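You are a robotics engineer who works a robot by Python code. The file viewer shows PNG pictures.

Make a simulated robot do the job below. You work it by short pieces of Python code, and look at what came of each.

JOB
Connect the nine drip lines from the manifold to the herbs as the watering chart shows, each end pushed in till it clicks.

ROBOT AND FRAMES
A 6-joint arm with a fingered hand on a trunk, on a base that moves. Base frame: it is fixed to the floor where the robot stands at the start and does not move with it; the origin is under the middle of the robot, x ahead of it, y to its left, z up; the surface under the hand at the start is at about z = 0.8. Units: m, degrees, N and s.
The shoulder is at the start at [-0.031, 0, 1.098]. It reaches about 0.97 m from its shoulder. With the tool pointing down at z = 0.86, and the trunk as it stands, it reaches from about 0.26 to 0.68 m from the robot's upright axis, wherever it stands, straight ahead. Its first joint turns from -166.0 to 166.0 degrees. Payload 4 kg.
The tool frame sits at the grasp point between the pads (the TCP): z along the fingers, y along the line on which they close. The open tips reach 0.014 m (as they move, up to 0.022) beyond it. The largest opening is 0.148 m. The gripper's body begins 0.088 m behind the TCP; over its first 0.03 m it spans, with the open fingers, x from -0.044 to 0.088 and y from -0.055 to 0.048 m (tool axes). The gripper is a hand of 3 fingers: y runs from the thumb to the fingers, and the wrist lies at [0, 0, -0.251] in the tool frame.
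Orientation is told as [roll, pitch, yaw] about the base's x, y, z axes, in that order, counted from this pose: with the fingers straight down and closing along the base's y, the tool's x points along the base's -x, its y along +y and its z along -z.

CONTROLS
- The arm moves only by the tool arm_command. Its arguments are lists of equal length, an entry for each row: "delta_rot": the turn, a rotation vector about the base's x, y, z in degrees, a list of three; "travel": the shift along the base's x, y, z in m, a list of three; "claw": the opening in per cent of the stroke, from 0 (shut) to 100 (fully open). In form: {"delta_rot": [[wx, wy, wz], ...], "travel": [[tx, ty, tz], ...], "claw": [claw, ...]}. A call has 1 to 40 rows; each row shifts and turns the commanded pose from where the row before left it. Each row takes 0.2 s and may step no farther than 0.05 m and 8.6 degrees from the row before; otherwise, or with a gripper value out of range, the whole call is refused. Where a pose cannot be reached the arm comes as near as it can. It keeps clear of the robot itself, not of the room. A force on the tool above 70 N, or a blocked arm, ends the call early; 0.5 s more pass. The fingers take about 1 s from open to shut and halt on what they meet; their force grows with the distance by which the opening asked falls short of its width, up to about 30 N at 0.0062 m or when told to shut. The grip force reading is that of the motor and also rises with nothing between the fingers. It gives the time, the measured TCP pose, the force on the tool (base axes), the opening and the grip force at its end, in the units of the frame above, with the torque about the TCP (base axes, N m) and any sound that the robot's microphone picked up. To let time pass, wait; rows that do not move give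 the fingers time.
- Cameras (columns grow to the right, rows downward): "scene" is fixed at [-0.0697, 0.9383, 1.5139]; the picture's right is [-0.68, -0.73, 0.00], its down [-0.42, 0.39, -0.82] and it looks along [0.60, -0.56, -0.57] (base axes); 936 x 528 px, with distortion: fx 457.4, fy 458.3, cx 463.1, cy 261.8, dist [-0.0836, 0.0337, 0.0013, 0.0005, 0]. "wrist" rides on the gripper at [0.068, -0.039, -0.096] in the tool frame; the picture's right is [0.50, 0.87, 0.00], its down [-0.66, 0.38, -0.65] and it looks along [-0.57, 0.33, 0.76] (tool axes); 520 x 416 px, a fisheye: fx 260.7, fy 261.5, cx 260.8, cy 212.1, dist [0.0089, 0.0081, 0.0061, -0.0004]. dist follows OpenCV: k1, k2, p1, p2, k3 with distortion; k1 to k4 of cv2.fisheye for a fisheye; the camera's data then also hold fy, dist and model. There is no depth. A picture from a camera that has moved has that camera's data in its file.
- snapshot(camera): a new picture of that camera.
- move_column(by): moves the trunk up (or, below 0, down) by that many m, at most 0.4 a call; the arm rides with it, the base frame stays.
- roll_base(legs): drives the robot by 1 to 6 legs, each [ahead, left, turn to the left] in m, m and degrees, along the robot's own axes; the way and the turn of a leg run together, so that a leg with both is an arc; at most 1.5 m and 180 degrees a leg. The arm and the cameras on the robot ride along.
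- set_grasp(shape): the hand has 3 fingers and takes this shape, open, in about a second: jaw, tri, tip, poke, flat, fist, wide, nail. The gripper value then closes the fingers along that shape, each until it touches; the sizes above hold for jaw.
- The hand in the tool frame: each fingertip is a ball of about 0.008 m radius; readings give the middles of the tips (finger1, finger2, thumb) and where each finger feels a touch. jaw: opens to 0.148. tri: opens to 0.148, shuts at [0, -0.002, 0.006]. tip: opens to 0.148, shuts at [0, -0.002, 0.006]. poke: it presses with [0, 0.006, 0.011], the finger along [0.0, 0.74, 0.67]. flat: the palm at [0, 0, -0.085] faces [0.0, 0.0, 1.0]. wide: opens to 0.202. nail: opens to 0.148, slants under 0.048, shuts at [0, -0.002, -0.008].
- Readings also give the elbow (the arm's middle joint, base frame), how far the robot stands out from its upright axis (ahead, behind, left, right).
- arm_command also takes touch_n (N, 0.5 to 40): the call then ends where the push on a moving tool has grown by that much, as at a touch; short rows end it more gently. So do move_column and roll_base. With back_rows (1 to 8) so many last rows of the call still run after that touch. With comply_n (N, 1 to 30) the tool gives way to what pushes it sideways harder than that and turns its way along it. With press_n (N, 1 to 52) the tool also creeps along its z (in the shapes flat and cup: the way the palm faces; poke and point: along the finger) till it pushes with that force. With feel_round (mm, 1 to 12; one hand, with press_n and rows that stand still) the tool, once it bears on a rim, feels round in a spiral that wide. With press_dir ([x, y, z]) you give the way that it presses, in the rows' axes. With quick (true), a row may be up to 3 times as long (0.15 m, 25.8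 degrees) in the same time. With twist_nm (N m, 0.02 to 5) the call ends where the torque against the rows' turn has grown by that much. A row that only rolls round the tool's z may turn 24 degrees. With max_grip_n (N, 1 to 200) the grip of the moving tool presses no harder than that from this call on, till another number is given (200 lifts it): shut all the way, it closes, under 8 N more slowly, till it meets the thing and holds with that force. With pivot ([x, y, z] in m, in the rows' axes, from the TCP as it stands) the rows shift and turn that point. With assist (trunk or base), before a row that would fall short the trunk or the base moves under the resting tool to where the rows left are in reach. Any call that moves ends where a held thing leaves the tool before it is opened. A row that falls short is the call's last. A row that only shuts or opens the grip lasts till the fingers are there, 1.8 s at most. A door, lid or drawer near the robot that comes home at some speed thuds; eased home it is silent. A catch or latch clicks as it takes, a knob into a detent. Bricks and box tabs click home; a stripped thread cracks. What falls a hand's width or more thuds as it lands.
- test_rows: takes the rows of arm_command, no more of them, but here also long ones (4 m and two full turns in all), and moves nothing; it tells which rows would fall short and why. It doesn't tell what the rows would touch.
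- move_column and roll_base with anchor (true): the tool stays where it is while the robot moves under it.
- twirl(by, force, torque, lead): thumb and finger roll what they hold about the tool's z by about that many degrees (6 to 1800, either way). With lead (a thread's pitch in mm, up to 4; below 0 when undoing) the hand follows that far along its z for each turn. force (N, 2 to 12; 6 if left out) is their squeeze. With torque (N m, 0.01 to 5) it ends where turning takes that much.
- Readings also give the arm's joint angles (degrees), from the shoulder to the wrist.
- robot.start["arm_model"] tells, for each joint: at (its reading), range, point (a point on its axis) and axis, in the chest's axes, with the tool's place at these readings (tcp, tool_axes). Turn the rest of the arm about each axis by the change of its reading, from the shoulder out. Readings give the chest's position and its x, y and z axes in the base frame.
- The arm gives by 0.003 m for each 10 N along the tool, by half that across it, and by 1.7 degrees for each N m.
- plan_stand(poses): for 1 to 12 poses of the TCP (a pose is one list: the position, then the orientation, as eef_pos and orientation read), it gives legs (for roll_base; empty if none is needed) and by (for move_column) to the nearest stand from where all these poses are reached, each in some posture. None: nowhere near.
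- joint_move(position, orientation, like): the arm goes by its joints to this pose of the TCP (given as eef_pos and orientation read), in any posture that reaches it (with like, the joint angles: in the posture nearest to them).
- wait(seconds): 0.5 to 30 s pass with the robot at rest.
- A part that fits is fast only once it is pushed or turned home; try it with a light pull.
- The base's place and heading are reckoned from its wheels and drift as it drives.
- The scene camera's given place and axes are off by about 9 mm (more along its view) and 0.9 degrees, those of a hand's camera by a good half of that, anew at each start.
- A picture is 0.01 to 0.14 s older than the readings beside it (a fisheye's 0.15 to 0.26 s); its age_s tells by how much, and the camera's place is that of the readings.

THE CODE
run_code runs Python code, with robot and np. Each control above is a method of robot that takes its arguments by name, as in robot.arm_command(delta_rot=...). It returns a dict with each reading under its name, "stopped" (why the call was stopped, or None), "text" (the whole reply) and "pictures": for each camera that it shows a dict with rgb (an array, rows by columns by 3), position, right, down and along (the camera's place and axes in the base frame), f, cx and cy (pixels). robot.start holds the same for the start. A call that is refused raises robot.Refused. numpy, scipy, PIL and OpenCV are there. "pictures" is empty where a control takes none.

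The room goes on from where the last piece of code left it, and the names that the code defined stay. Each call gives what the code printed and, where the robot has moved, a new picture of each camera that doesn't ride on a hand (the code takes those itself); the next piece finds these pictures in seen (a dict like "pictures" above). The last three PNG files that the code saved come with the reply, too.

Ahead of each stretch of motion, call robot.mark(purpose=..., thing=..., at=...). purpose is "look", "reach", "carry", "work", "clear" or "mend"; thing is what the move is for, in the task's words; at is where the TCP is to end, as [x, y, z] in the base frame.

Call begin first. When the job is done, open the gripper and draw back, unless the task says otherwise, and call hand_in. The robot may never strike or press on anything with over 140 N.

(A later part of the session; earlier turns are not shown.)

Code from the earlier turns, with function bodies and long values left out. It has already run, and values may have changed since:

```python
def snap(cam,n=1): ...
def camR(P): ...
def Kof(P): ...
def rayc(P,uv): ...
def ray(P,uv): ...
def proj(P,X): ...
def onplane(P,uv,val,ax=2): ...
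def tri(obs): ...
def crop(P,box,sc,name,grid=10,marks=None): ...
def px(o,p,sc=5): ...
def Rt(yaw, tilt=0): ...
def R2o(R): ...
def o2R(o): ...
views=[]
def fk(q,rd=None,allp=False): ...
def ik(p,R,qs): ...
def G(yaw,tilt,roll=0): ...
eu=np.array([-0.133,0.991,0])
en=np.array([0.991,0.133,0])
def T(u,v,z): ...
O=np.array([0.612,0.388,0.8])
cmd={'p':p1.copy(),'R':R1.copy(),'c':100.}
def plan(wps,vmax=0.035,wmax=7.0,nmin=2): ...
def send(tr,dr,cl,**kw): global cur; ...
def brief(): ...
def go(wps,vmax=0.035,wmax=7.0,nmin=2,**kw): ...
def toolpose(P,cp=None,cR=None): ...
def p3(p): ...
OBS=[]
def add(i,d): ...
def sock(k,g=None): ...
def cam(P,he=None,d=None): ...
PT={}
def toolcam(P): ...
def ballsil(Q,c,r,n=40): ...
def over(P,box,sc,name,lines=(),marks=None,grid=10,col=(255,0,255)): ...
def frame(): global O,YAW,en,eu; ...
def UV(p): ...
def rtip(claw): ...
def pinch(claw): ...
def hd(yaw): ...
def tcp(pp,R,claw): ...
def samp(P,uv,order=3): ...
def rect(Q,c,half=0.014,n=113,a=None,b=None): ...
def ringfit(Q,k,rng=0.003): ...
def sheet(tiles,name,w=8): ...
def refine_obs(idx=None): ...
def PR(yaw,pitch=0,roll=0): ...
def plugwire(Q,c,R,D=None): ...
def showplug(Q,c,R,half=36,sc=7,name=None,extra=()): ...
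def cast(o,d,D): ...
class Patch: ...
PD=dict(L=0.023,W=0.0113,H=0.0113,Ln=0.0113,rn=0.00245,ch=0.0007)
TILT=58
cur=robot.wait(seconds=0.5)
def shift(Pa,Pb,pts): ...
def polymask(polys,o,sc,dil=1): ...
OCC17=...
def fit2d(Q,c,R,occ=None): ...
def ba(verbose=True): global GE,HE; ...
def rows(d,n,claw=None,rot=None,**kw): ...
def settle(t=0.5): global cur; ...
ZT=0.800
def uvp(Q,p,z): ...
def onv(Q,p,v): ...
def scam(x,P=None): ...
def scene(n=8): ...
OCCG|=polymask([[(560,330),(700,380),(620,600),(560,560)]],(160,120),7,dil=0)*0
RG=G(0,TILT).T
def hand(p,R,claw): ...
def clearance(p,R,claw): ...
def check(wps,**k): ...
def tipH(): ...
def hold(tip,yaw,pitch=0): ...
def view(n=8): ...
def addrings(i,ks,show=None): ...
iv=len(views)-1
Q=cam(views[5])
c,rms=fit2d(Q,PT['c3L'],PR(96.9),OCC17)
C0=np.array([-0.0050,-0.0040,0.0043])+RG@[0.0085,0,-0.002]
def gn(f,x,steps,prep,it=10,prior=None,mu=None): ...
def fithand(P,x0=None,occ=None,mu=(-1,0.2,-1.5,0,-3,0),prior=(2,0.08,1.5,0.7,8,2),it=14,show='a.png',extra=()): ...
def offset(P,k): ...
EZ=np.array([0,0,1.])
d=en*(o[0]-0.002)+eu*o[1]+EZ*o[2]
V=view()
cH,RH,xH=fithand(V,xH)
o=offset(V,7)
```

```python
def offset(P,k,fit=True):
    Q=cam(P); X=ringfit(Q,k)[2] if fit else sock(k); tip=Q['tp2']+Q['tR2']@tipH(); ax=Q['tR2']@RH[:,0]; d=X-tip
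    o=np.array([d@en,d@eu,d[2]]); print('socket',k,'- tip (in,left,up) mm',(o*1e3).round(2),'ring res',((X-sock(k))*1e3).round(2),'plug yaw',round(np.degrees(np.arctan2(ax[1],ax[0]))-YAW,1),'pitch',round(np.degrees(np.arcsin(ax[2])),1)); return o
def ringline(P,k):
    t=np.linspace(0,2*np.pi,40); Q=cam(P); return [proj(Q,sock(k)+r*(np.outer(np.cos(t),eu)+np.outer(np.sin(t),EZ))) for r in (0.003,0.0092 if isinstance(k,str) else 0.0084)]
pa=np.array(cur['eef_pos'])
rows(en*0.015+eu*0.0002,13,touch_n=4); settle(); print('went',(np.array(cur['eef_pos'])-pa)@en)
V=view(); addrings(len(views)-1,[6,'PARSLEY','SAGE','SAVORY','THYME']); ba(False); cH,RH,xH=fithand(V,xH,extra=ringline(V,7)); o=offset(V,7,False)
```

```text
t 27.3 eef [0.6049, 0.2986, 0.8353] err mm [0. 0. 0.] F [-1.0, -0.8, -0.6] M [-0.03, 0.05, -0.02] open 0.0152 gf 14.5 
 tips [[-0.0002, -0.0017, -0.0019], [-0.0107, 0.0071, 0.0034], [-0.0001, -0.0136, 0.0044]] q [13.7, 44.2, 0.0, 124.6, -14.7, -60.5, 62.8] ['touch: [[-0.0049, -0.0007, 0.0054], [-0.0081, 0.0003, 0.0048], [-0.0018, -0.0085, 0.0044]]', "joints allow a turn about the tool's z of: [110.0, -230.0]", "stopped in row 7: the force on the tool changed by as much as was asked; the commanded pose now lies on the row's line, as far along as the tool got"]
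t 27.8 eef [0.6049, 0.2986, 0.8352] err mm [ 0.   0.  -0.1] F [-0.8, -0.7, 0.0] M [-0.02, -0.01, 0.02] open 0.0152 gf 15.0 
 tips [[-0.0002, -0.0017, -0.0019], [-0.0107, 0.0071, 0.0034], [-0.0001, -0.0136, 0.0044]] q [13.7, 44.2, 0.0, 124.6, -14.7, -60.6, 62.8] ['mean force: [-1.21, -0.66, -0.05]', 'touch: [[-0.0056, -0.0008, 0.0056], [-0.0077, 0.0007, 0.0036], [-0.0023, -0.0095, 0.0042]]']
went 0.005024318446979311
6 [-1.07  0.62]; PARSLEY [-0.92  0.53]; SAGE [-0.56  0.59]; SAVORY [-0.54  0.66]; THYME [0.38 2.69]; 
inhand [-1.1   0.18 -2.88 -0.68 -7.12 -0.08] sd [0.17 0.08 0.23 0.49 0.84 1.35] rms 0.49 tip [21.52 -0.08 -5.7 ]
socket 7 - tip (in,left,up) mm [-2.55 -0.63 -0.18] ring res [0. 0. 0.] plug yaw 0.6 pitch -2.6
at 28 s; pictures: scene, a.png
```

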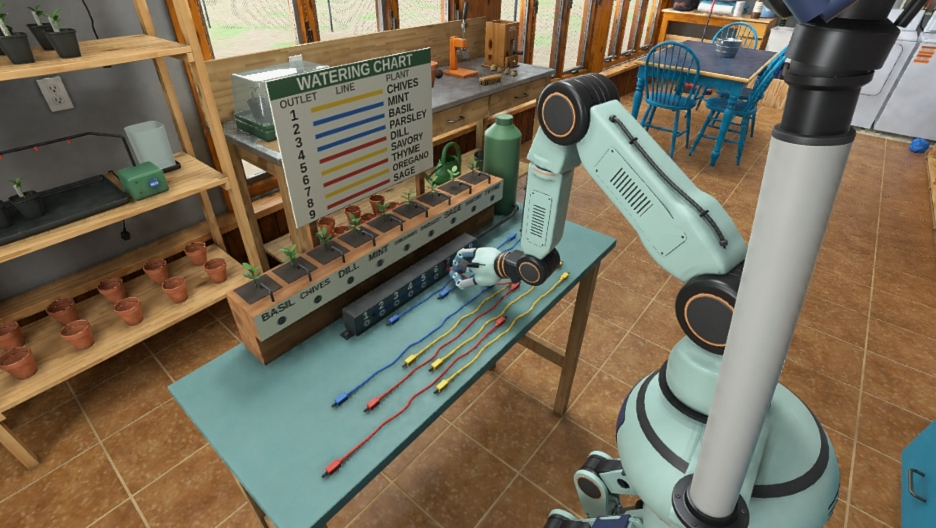

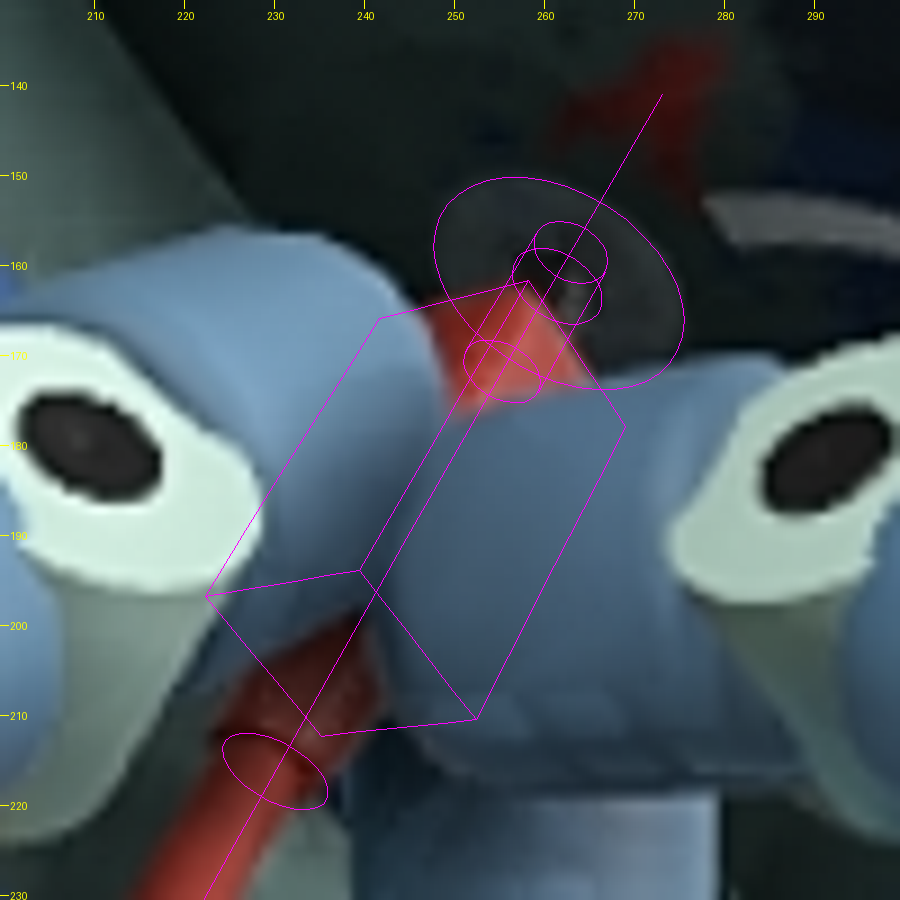

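```python
rows(en*0.012-eu*0.0005,10,touch_n=14); settle(); print('went',(np.array(cur['eef_pos'])-pa)@en)
V=view(); addrings(len(views)-1,[6,'PARSLEY','SAGE','SAVORY','THYME']); ba(False); cH,RH,xH=fithand(V,xH,extra=ringline(V,7)); o=offset(V,7,False); crop(V,(210,130,310,230),9,'b.png')
```

```text
t 30.0 eef [0.6135, 0.3008, 0.8352] err mm [-3.4  1.3 -0.1] F [-10.5, -1.7, 1.3] M [0.0, 0.07, 0.04] open 0.0158 gf 14.6 
 tips [[-0.0002, -0.0017, -0.0019], [-0.0111, 0.0052, 0.0043], [-0.0001, -0.0136, 0.0044]] q [13.5, 44.4, 0.0, 122.9, -14.8, -58.8, 63.2] ['touch: [[-0.0046, -0.001, 0.0041], [-0.0077, 0.0005, 0.004], [-0.0021, -0.0106, 0.0036]]', "joints allow a turn about the tool's z of: [100.0, -230.0]", 'heard: snap']
t 30.5 eef [0.6135, 0.3008, 0.8352] err mm [-3.4  1.3 -0.1] F [-9.9, -1.0, 1.1] M [-0.03, 0.07, 0.0] open 0.0158 gf 14.7 
 tips [[-0.0002, -0.0017, -0.0019], [-0.0111, 0.0052, 0.0043], [-0.0001, -0.0136, 0.0044]] q [13.5, 44.4, 0.0, 122.9, -14.8, -58.8, 63.3] ['mean force: [-9.97, -1.43, 1.3]', 'touch: [[-0.0045, -0.0013, 0.0051], [-0.0084, 0.0014, 0.0046], [-0.0018, -0.0096, 0.004]]']
went 0.013819331415537836
6 [0.9  0.28]; PARSLEY [0.82 0.17]; SAGE [0.98 0.11]; SAVORY [0.72 0.03]; THYME [0.82 5.5 ]; 
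inhand [-0.89  0.2  -3.97 -0.48 -7.8   0.59] sd [0.19 0.08 0.25 0.55 0.8  1.56] rms 0.52 tip [21.69  0.01 -7.06]
socket 7 - tip (in,left,up) mm [-11.19  -0.49   1.46] ring res [0. 0. 0.] plug yaw 0.9 pitch -3.5
at 31 s; pictures: scene, a.png, b.png
```

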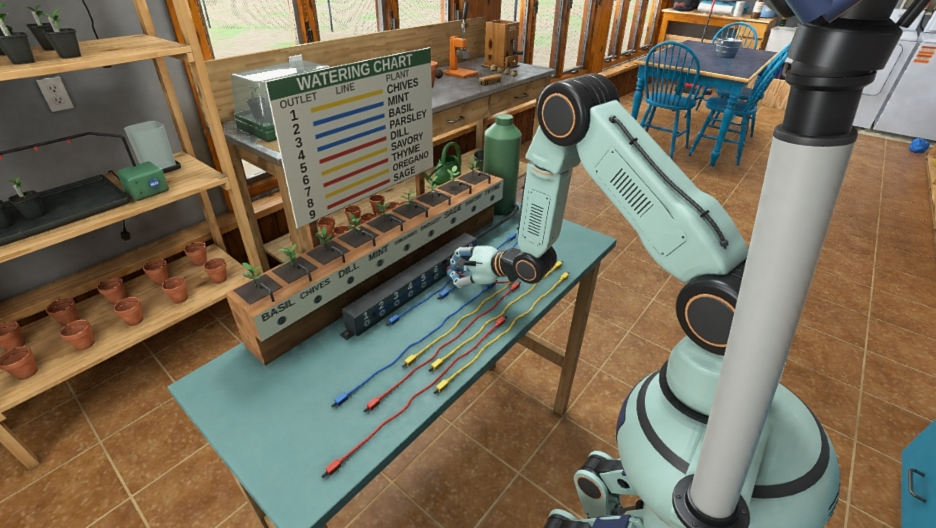

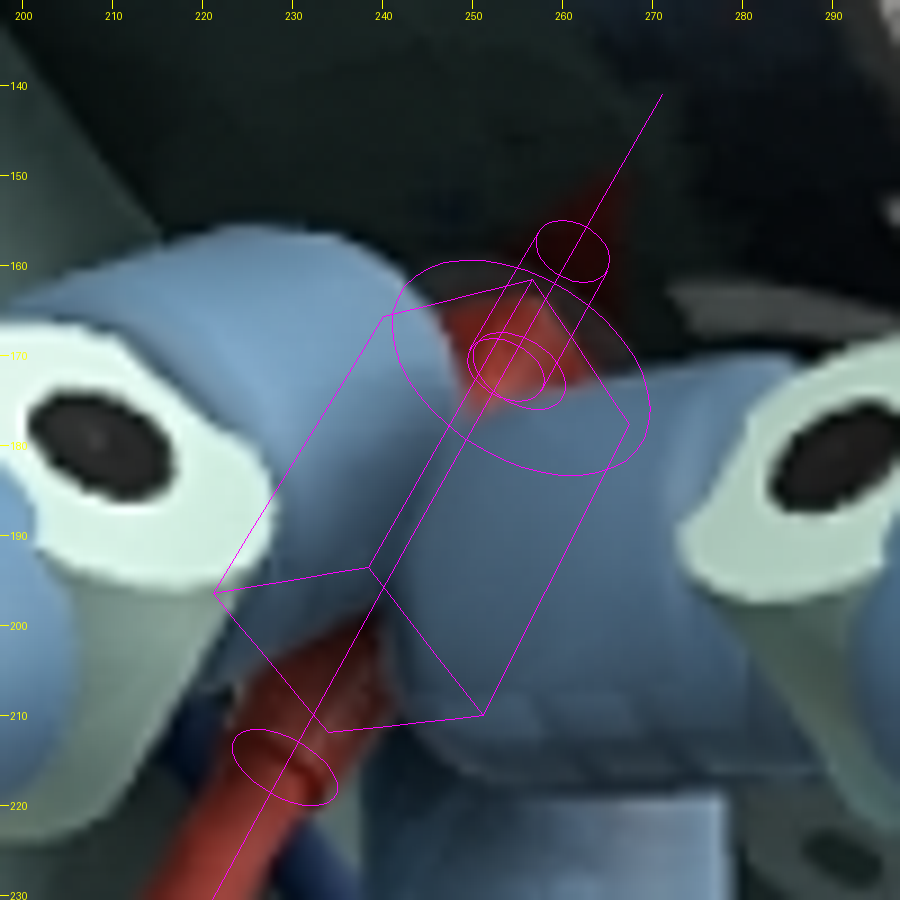

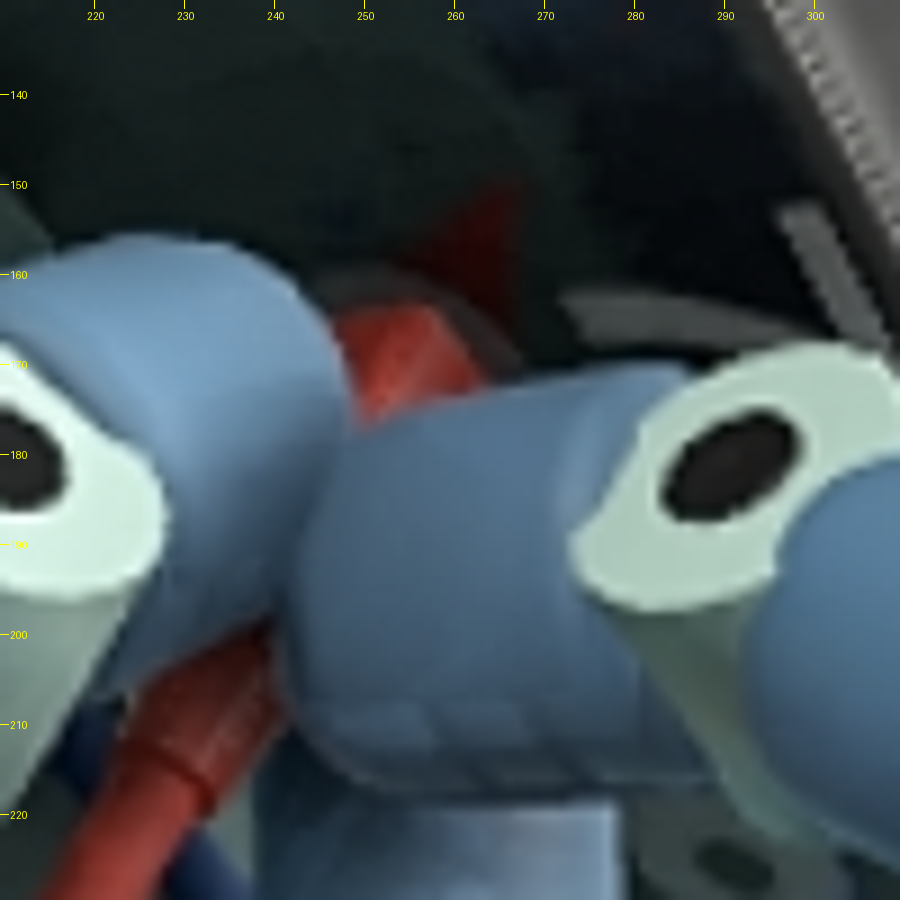

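```python
OBS[:]=[o for o in OBS if not (o[0]>=9 and o[1]=='THYME')]; ba(False)
def release(then):
    """ease off, open while drawing back, and flow into the next waypoints"""
    p0=cmd['p'].copy(); R0=cmd['R'].copy(); c0=cmd['c']
    tr0=[-en*0.002,-en*0.003,-en*0.005+EZ*0.002,-en*0.008+EZ*0.010]; cl0=[0,13,13,17]
    cmd['p']=p0+np.sum(tr0,0); cmd['c']=17
    ok=check(then); tr,dr,cl,_,_=plan(then); cmd['p']=p0; cmd['c']=c0
    if ok: send(np.r_[tr0,tr],np.r_[np.zeros((4,3)),dr],np.r_[cl0,cl]); brief()
    return ok
def hov(u,v,z,yaw,claw=17,tilt=None):
    R=G(yaw,TILT if tilt is None else tilt); return (tcp(T(u,v,z),R,claw),R,claw)
robot.mark(purpose='clear',thing='red drip line at outlet 7',at=T(-0.25,0.10,0.11).tolist())
if release([hov(-0.11,0.06,0.075,0),hov(-0.26,0.09,0.10,-45)]):
    settle(); V=view(); crop(V,(0,0,520,416),3,'a.png',20); S=scene(); crop(S,(380,190,600,350),6,'b.png',20)
```

```text
rows 9 ok True min [ 10.  29.   0. 124. -15. -60.  47.] max [ 14.  42.   0. 133.  49. -44.  63.] step 10.0 {'manifold': 13}
t 33.5 eef [0.5641, 0.1256, 0.9097] err mm [ 0.3  0.5 -1.9] F [0.2, 0.7, 0.0] M [0.02, 0.0, 0.02] open 0.0247 gf 0.0 
 tips [[0.0181, 0.0102, 0.006], [-0.0182, 0.0092, 0.0049], [0.0001, -0.0206, 0.0062]] q [13.1, 30.6, 0.0, 124.0, 48.4, -44.1, 46.8] ["joints allow a turn about the tool's z of: [120.0, -220.0]"]
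t 34.0 eef [0.5642, 0.1259, 0.9098] err mm [ 0.4  0.8 -1.8] F [-0.1, 0.0, 0.4] M [-0.01, -0.01, -0.04] open 0.0247 gf 0.0 
 tips [[0.0181, 0.0102, 0.006], [-0.0182, 0.0092, 0.0049], [0.0001, -0.0206, 0.0062]] q [13.1, 30.6, 0.0, 123.9, 48.5, -44.3, 46.8] ['mean force: [-0.36, -0.06, 0.0]']
at 34 s; pictures: scene, a.png, b.png
```

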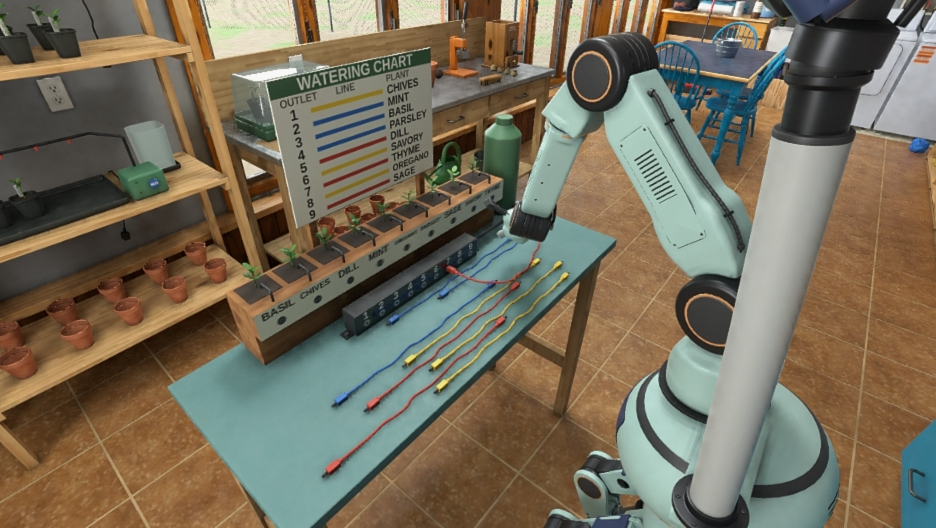

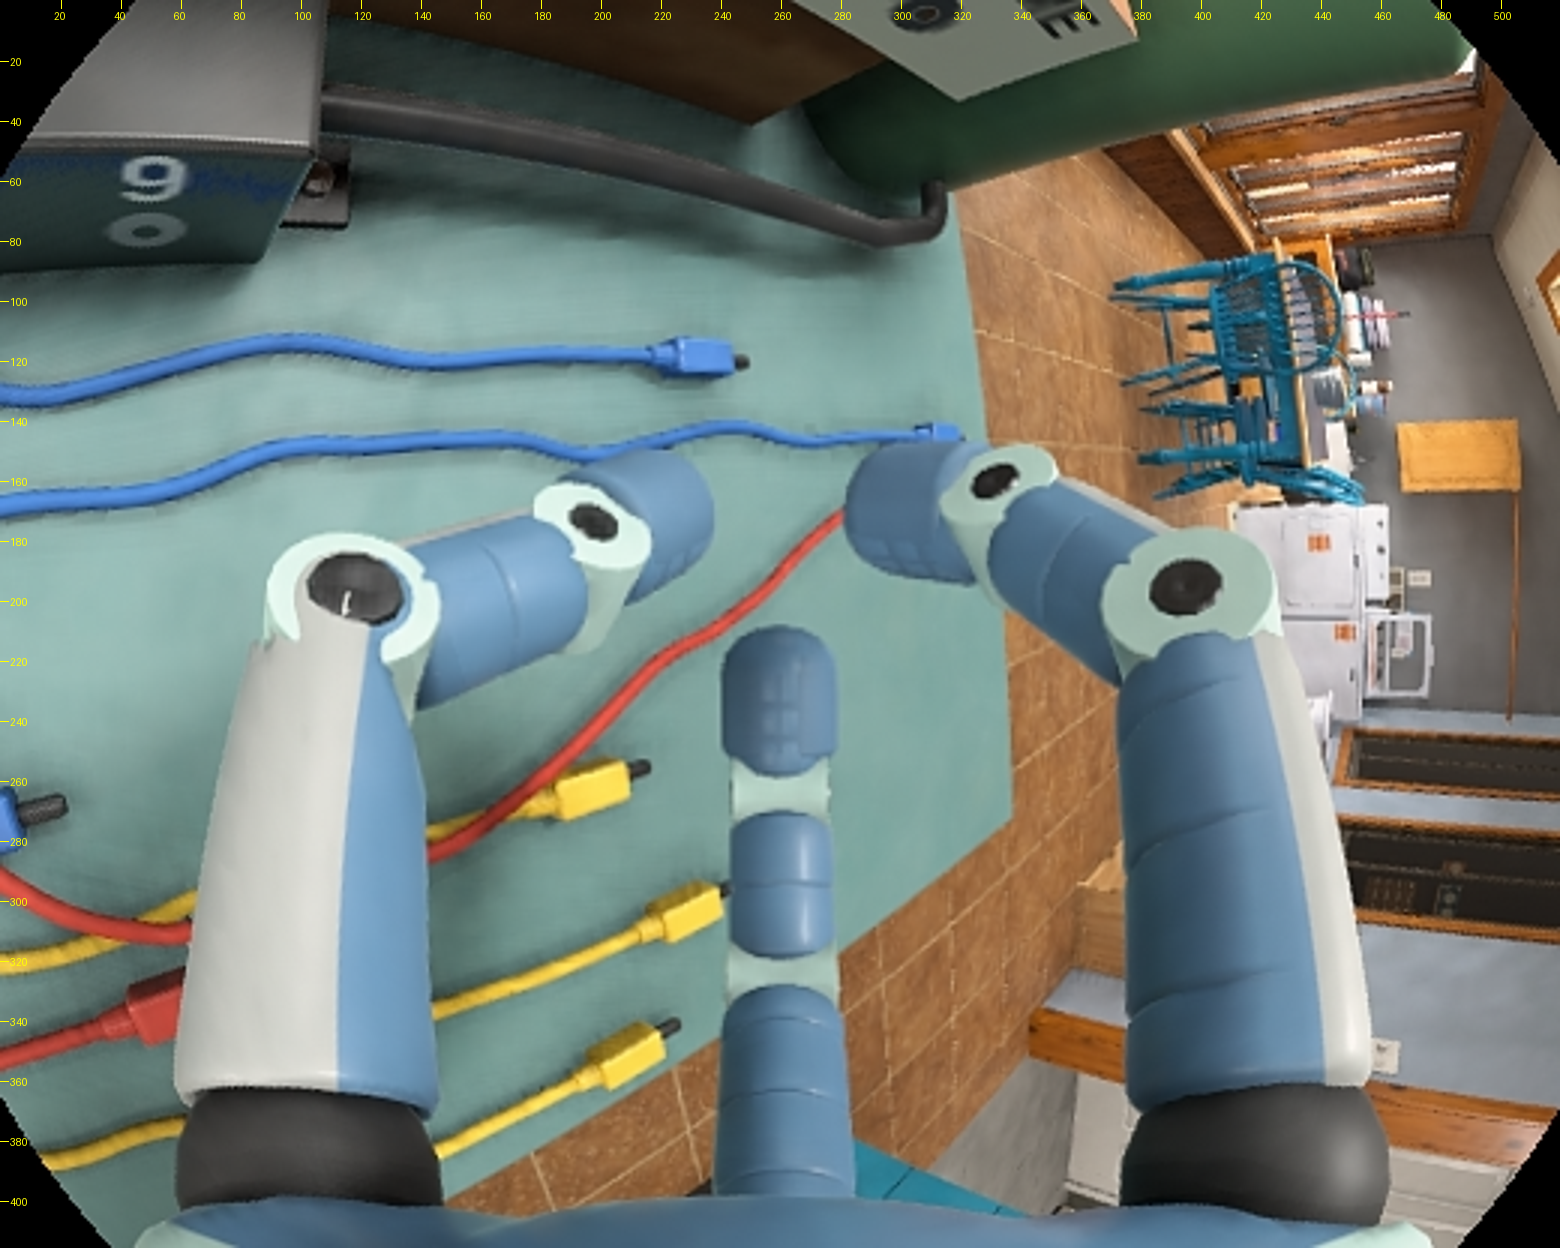

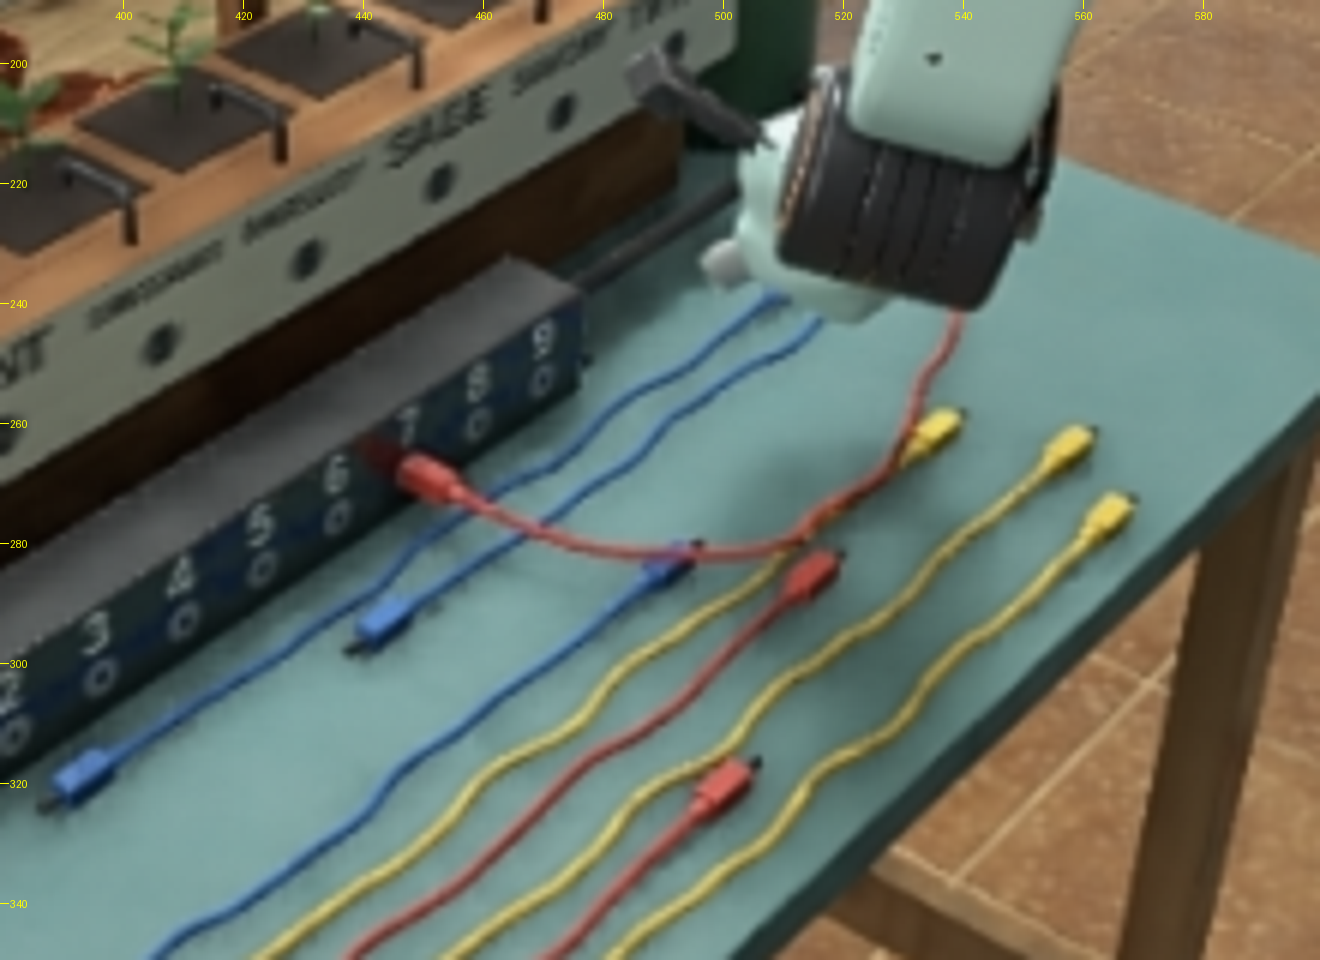

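```python
def sync(n=None):
    """re-base my record of the commanded pose on the measured one"""
    P=views[-1]; Q=cam(P); cmd['p']=Q['tp2'].copy(); cmd['R']=Q['tR2'].copy()
addrings(len(views)-1,[9]); ba(False); sync()
def pre(c,yaw,back=0.026,up=0.030,claw=17,tilt=None):
    R=G(yaw,TILT if tilt is None else tilt); g=np.array(c)-(0.0065+back)*hd(yaw); g[2]=ZT+0.0088+up; return (tcp(g,R,claw),R,claw)
c=T(-0.488,0.048,0.0057); yaw=YAW-90+3
wp=[hov(-0.38,0.07,0.075,-68),pre(c,yaw)]
robot.mark(purpose='reach',thing='blue drip line, right end',at=pre(c,yaw,0,0)[0].tolist())
print(clearance(*pre(c,yaw,0,0)))
if check(wp):
    go(wp); settle(); V=view(); Q=cam(V); over(V,(0,0,520,416),3,'a.png',plugwire(Q,c,PR(YAW-90)),grid=20)
```

```text
9 [-0.75  0.22]; 
{'manifold': np.float64(0.07542751677293527), 'planter': np.float64(0.023369220682417115), 'pbase': np.float64(0.05111756050353741), 'plants': np.float64(0.05611154748231857), 'chart': np.float64(0.1653024017885061), 'bottle': np.float64(0.02511344086946701), 'hose': np.float64(0.014300902762007961), 'table': np.float64(0.0052634113767305955)}
rows 8 ok True min [ 13.  31.   0.  76.  48. -48.  12.] max [ 24.  56.   0. 124.  97. -43.  47.] step 8.0 {'planter': 18, 'hose': 26}
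t 35.9 eef [0.6259, -0.0657, 0.8508] err mm [-0.3 -1.1  0.4] F [0.8, -0.6, 0.1] M [0.01, 0.01, -0.03] open 0.0247 gf 0.1 
 tips [[0.0181, 0.0102, 0.006], [-0.0182, 0.0092, 0.0049], [0.0001, -0.0206, 0.0062]] q [23.7, 56.2, 0.0, 76.4, 96.6, -47.7, 12.1] ["joints allow a turn about the tool's z of: [160.0, -180.0]"]
t 36.4 eef [0.6259, -0.0637, 0.8501] err mm [-0.3  0.9 -0.3] F [-0.1, 0.5, 0.0] M [-0.04, 0.01, -0.03] open 0.0247 gf 0.1 
 tips [[0.0181, 0.0102, 0.006], [-0.0182, 0.0092, 0.0049], [0.0001, -0.0206, 0.0062]] q [23.6, 56.2, 0.0, 76.5, 96.3, -47.7, 12.3] ['mean force: [-0.24, 0.12, 0.12]']
at 36 s; pictures: scene, a.png
```

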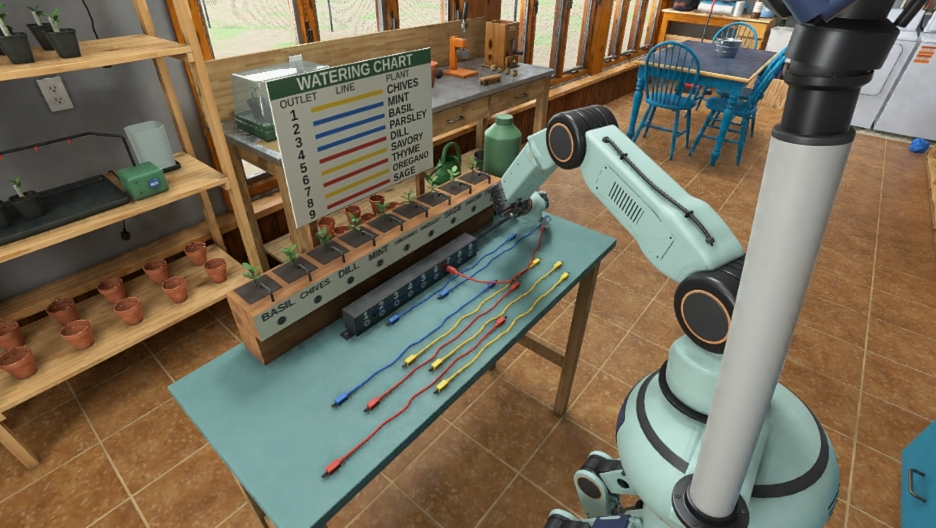

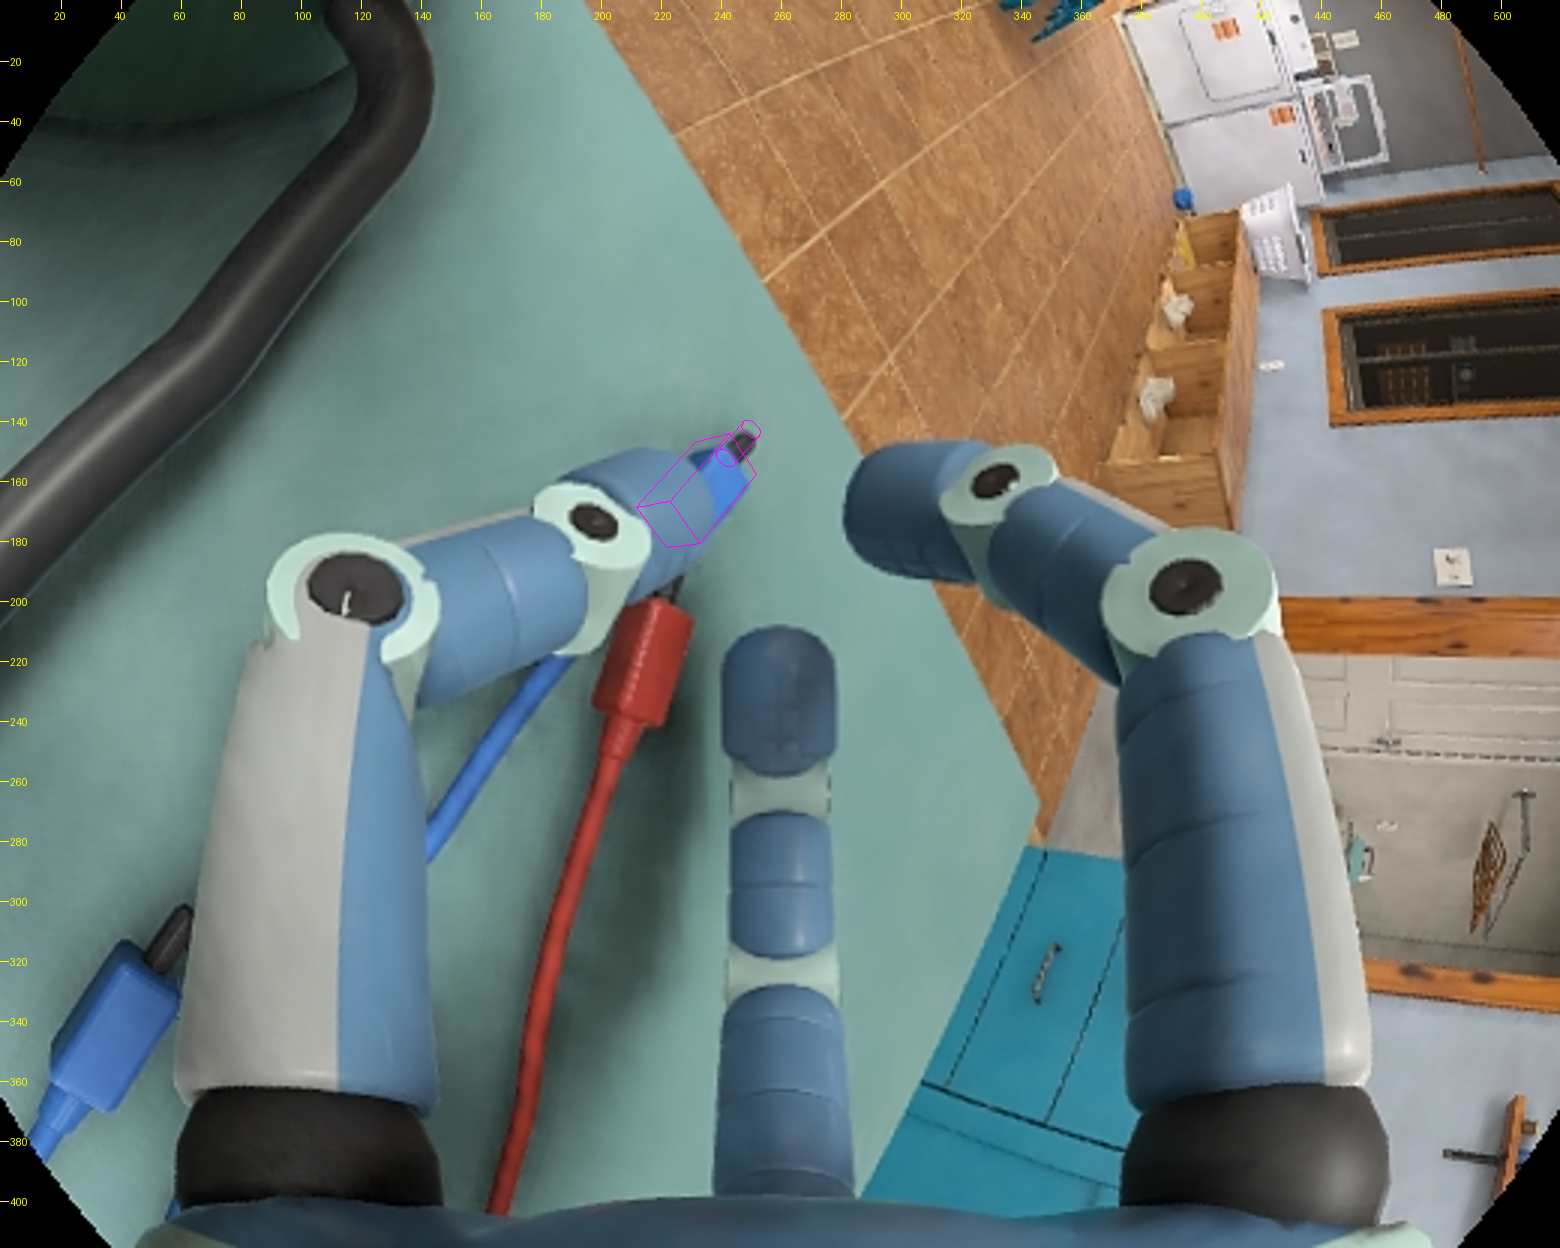

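```python
ZP=ZT+0.00565
def fittable(Q,c,yaw,occ=None,ys=6,show=True):
    occ=OCC17 if occ is None else occ; c=np.array([c[0],c[1],ZP]); p=Patch(Q,c,PR(yaw),occ,m=12)
    un=lambda x:(c+np.r_[x[:2]*1e-3,0],PR(yaw+x[2]),PD)
    x,sd,rms=gn(lambda x:p.res(*un(x)),[0,0,0],[.3,.3,1.5],lambda x:p.prep(*un(x)),it=16,prior=[5,5,ys])
    c2=un(x)[0]; print('plug uv',UV(c2).round(4),'yaw',round(yaw+x[2],1),'dx',x.round(2),'rms',round(rms,2)); return c2,yaw+x[2],showplug(Q,c2,PR(yaw+x[2]),half=40,sc=6)
def click(Q,tip,rear,f=p3):
    """tip: nipple end, rear: end of the sleeve"""
    a,b=onplane(Q,[f(tip),f(rear)],ZP); d=(a-b)/np.linalg.norm(a-b); return (a-d*0.022+b+d*0.020)/2,np.degrees(np.arctan2(d[1],d[0]))
Q=cam(V)
c2R,y2R,t1=fittable(Q,c+0.004*eu,YAW-90,ys=1)
c3R,y3R,t2=fittable(Q,*click(Q,(683,565),(614,757)))
c1R,y1R,t3=fittable(Q,*click(Q,(188,908),(48,1135)))
sheet([t1,t2,t3],'a.png')
def plugclear(p,R,claw,c,yaw):
    X,r=hand(p,R,claw); Xw=O+np.outer(X[:,0],eu)-np.outer(X[:,1],en)+np.outer(X[:,2],EZ); Xw=np.r_[Xw,(Xw[[0,5,10]]+Xw[[1,6,11]])/2]; r=np.r_[r,[.01]*3]; L=(Xw-c)@PR(yaw)
    d1=np.linalg.norm(np.maximum(np.abs(L)-[.0115,.0057,.0057],0),axis=1)-r; d2=np.linalg.norm(np.maximum(np.abs(L)-[.023,.0025,.0025],0),axis=1)-r
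    return round(min(d1.min(),d2.min())*1e3,1)
for t in (58,52,46): print(t,plugclear(*pre(c2R,y2R,0,0,tilt=t),c3R,y3R),clearance(*pre(c2R,y2R,0,0,tilt=t))['hose'])
```

```text
plug uv [-0.4853  0.0488  0.0057] yaw -83.9 dx [-0.68 -1.38 -0.52] rms 0.29
plug uv [-0.4521  0.0631  0.0057] yaw -62.3 dx [0.57 0.79 1.95] rms 0.49
plug uv [-0.3423  0.0236  0.0057] yaw -82.9 dx [-0.02 -0.8  -1.01] rms 0.54
58 -1.8 0.011292685594038964
52 -1.4 0.011398157922149571
46 -0.8 0.0125004660132917
at 36 s; pictures: a.png
```

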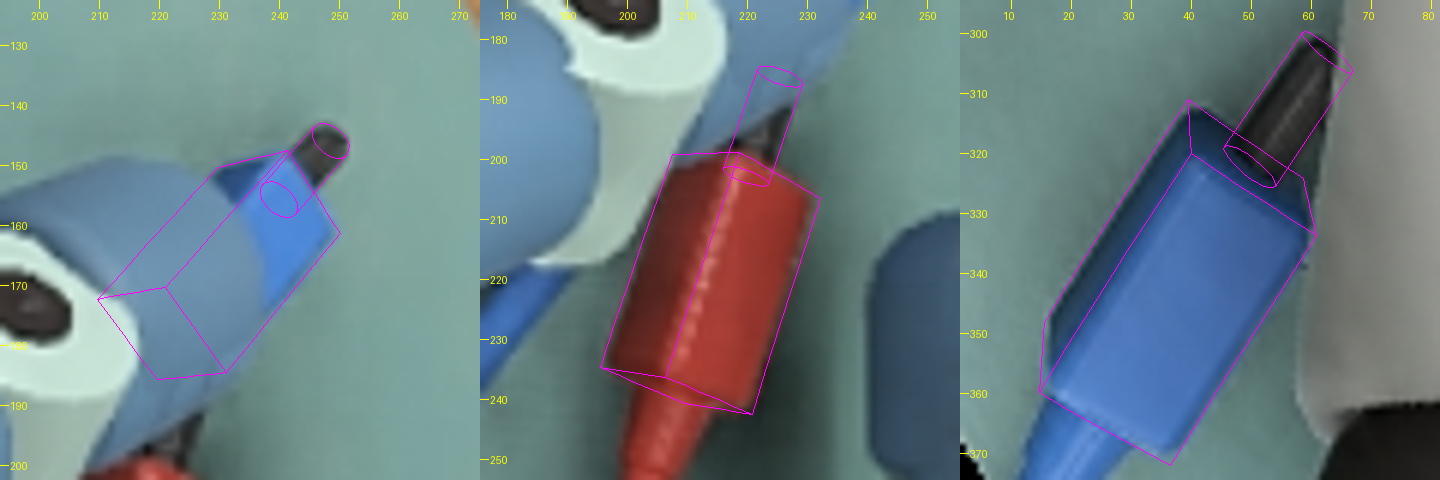

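```python
def descend(c,yaw,back=0.0,tilt=None,hyaw=None,lat=0.0):
    sync(); hyaw=yaw if hyaw is None else hyaw; R=G(hyaw,TILT if tilt is None else tilt)
    g=np.array(c)-(0.0065+back)*hd(yaw)+lat*hd(hyaw+90); g[2]=ZT+0.0091
    p=tcp(g,R,17); wp=[(p-0.004*hd(yaw)+EZ*0.012,R,17),(p,R,17)]
    check(wp,vmax=0.011,wmax=3); go(wp,vmax=0.011,wmax=3,touch_n=5)
def tipsin(P,c,yaw):
    Q=cam(P); L=(P['tips']@Q['tR2'].T+Q['tp2']-c)@PR(yaw)*1e3; print('tips in plug frame',L.round(1).tolist(),'mid',L[1:].mean(0).round(1)); return L
descend(c2R,y2R,back=-0.003); settle(); V=view(); Q=cam(V)
c2R,y2R,t1=fittable(Q,c2R,y2R); tipsin(V,c2R,y2R)
over(V,(160,120,360,280),6,'a.png',plugwire(Q,c2R,PR(y2R)),grid=20)
```

```text
rows 5 ok True min [ 24.  56.   0.  67.  96. -49.   8.] max [ 25.  63.   0.  77. 101. -48.  12.] step 3.0 {'planter': 17, 'bottle': 21, 'hose': 11, 'table': 6}
t 38.5 eef [0.6313, -0.0915, 0.8204] err mm [ 1.2 -0.9 -0.3] F [0.2, 0.3, -1.0] M [-0.01, 0.0, 0.02] open 0.0247 gf 0.0 
 tips [[0.0181, 0.0102, 0.006], [-0.0182, 0.0092, 0.0049], [0.0001, -0.0206, 0.0062]] q [25.3, 62.8, 0.0, 67.0, 101.0, -49.0, 7.6] ["joints allow a turn about the tool's z of: [160.0, -180.0]"]
t 39.0 eef [0.6313, -0.0915, 0.8203] err mm [ 1.2 -0.9 -0.4] F [-0.5, 0.2, 0.2] M [-0.02, 0.02, 0.0] open 0.0247 gf 0.1 
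 tips [[0.0181, 0.0102, 0.006], [-0.0182, 0.0092, 0.0049], [0.0001, -0.0206, 0.0062]] q [25.3, 62.8, 0.0, 67.0, 100.9, -48.9, 7.7] ['mean force: [0.11, -0.18, 0.32]']
plug uv [-0.4857  0.0492  0.0057] yaw -83.5 dx [-0.27 -0.46  0.39] rms 0.68
tips in plug frame [[13.0, 1.3, 29.5], [-5.0, -16.0, 3.0], [-3.3, 19.0, 3.2]] mid [-4.2  1.5  3.1]
at 39 s; pictures: scene, a.png
```

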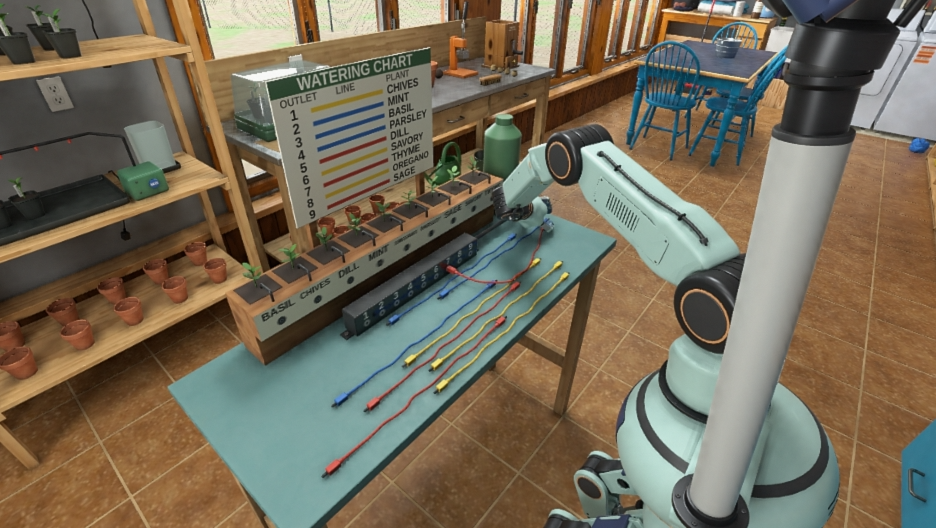

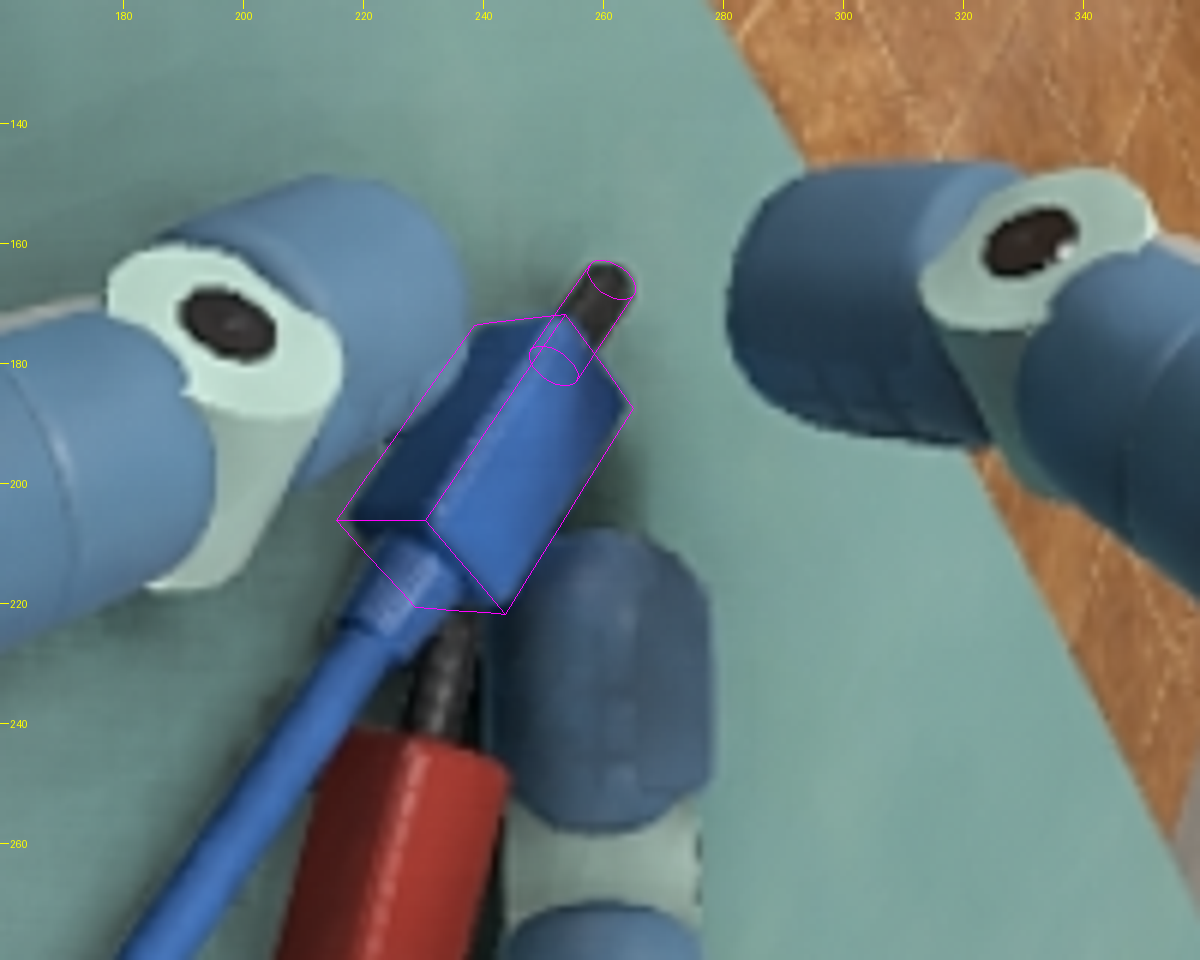

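```python
def grip(yaw,corr=(0,0,0),force=15):
    d=PR(yaw)@np.array(corr)*1e-3
    send([d*0.7+[0,0,-0.0005],d*0.3+[0,0,-0.0006],[0,0,0],[0,0,0]],np.zeros((4,3)),[13.5,10,0,0],max_grip_n=force); brief()
grip(y2R,(0,-1.5,-0.3))
robot.mark(purpose='carry',thing='blue drip line to outlet 3',at=(sock(3)-0.03*en+[0,0,0.012]).tolist())
go([(cmd['p']+[0,0,0.03]-0.004*eu,cmd['R'],0)],vmax=0.012); settle(); V=view()
cH,RH,xH=fithand(V,mu=(-4,0.2,-3,0,-3,0)); crop(V,(0,0,520,416),2,'b.png',20)
```

```text
t 40.5 eef [0.6301, -0.0918, 0.8202] err mm [ 1.5 -1.   0.9] F [-0.7, 0.3, -0.7] M [0.03, -0.01, -0.01] open 0.0143 gf 10.9 
 tips [[0.0022, 0.0011, -0.0004], [-0.0108, 0.0081, 0.0039], [0.0004, -0.012, 0.0039]] q [25.3, 62.7, 0.0, 67.4, 100.7, -48.8, 8.1] ['mean force: [-0.02, 0.34, -0.02]', 'touch: [[-0.003, 0.002, 0.0069], [-0.0082, 0.003, 0.0047], [-0.0017, -0.0065, 0.0048]]', "joints allow a turn about the tool's z of: [160.0, -180.0]"]
t 41.8 eef [0.6299, -0.0947, 0.8486] err mm [ 0.8  0.1 -0.7] F [-0.3, 0.3, -0.1] M [0.03, -0.03, 0.02] open 0.0144 gf 13.3 
 tips [[-0.0001, 0.0, -0.001], [-0.0109, 0.0057, 0.0036], [-0.0002, -0.0132, 0.0045]] q [25.8, 59.6, 0.0, 68.9, 101.9, -48.8, 5.8] ['touch: [[-0.0044, 0.0009, 0.0054], [-0.0089, 0.002, 0.0039], [-0.0028, -0.0083, 0.0044]]', "joints allow a turn about the tool's z of: [160.0, -170.0]"]
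t 42.3 eef [0.63, -0.0946, 0.8486] err mm [ 0.9  0.2 -0.7] F [0.4, 0.3, 0.6] M [-0.02, 0.04, 0.0] open 0.0143 gf 14.7 
 tips [[-0.0001, 0.0, -0.0019], [-0.0109, 0.0057, 0.0036], [-0.0002, -0.0132, 0.0045]] q [25.8, 59.6, 0.0, 68.9, 101.9, -48.8, 5.8] ['mean force: [-0.07, -0.22, 0.28]', 'touch: [[-0.0039, -0.0001, 0.0062], [-0.0087, 0.0022, 0.0055], [-0.003, -0.0076, 0.0037]]']
inhand [-5.76  0.18 -2.79  0.27 -6.42  5.16] sd [0.15 0.08 0.18 0.36 0.49 1.07] rms 0.78 tip [16.9   0.29 -5.34]
at 42 s; pictures: scene, a.png, b.png
```

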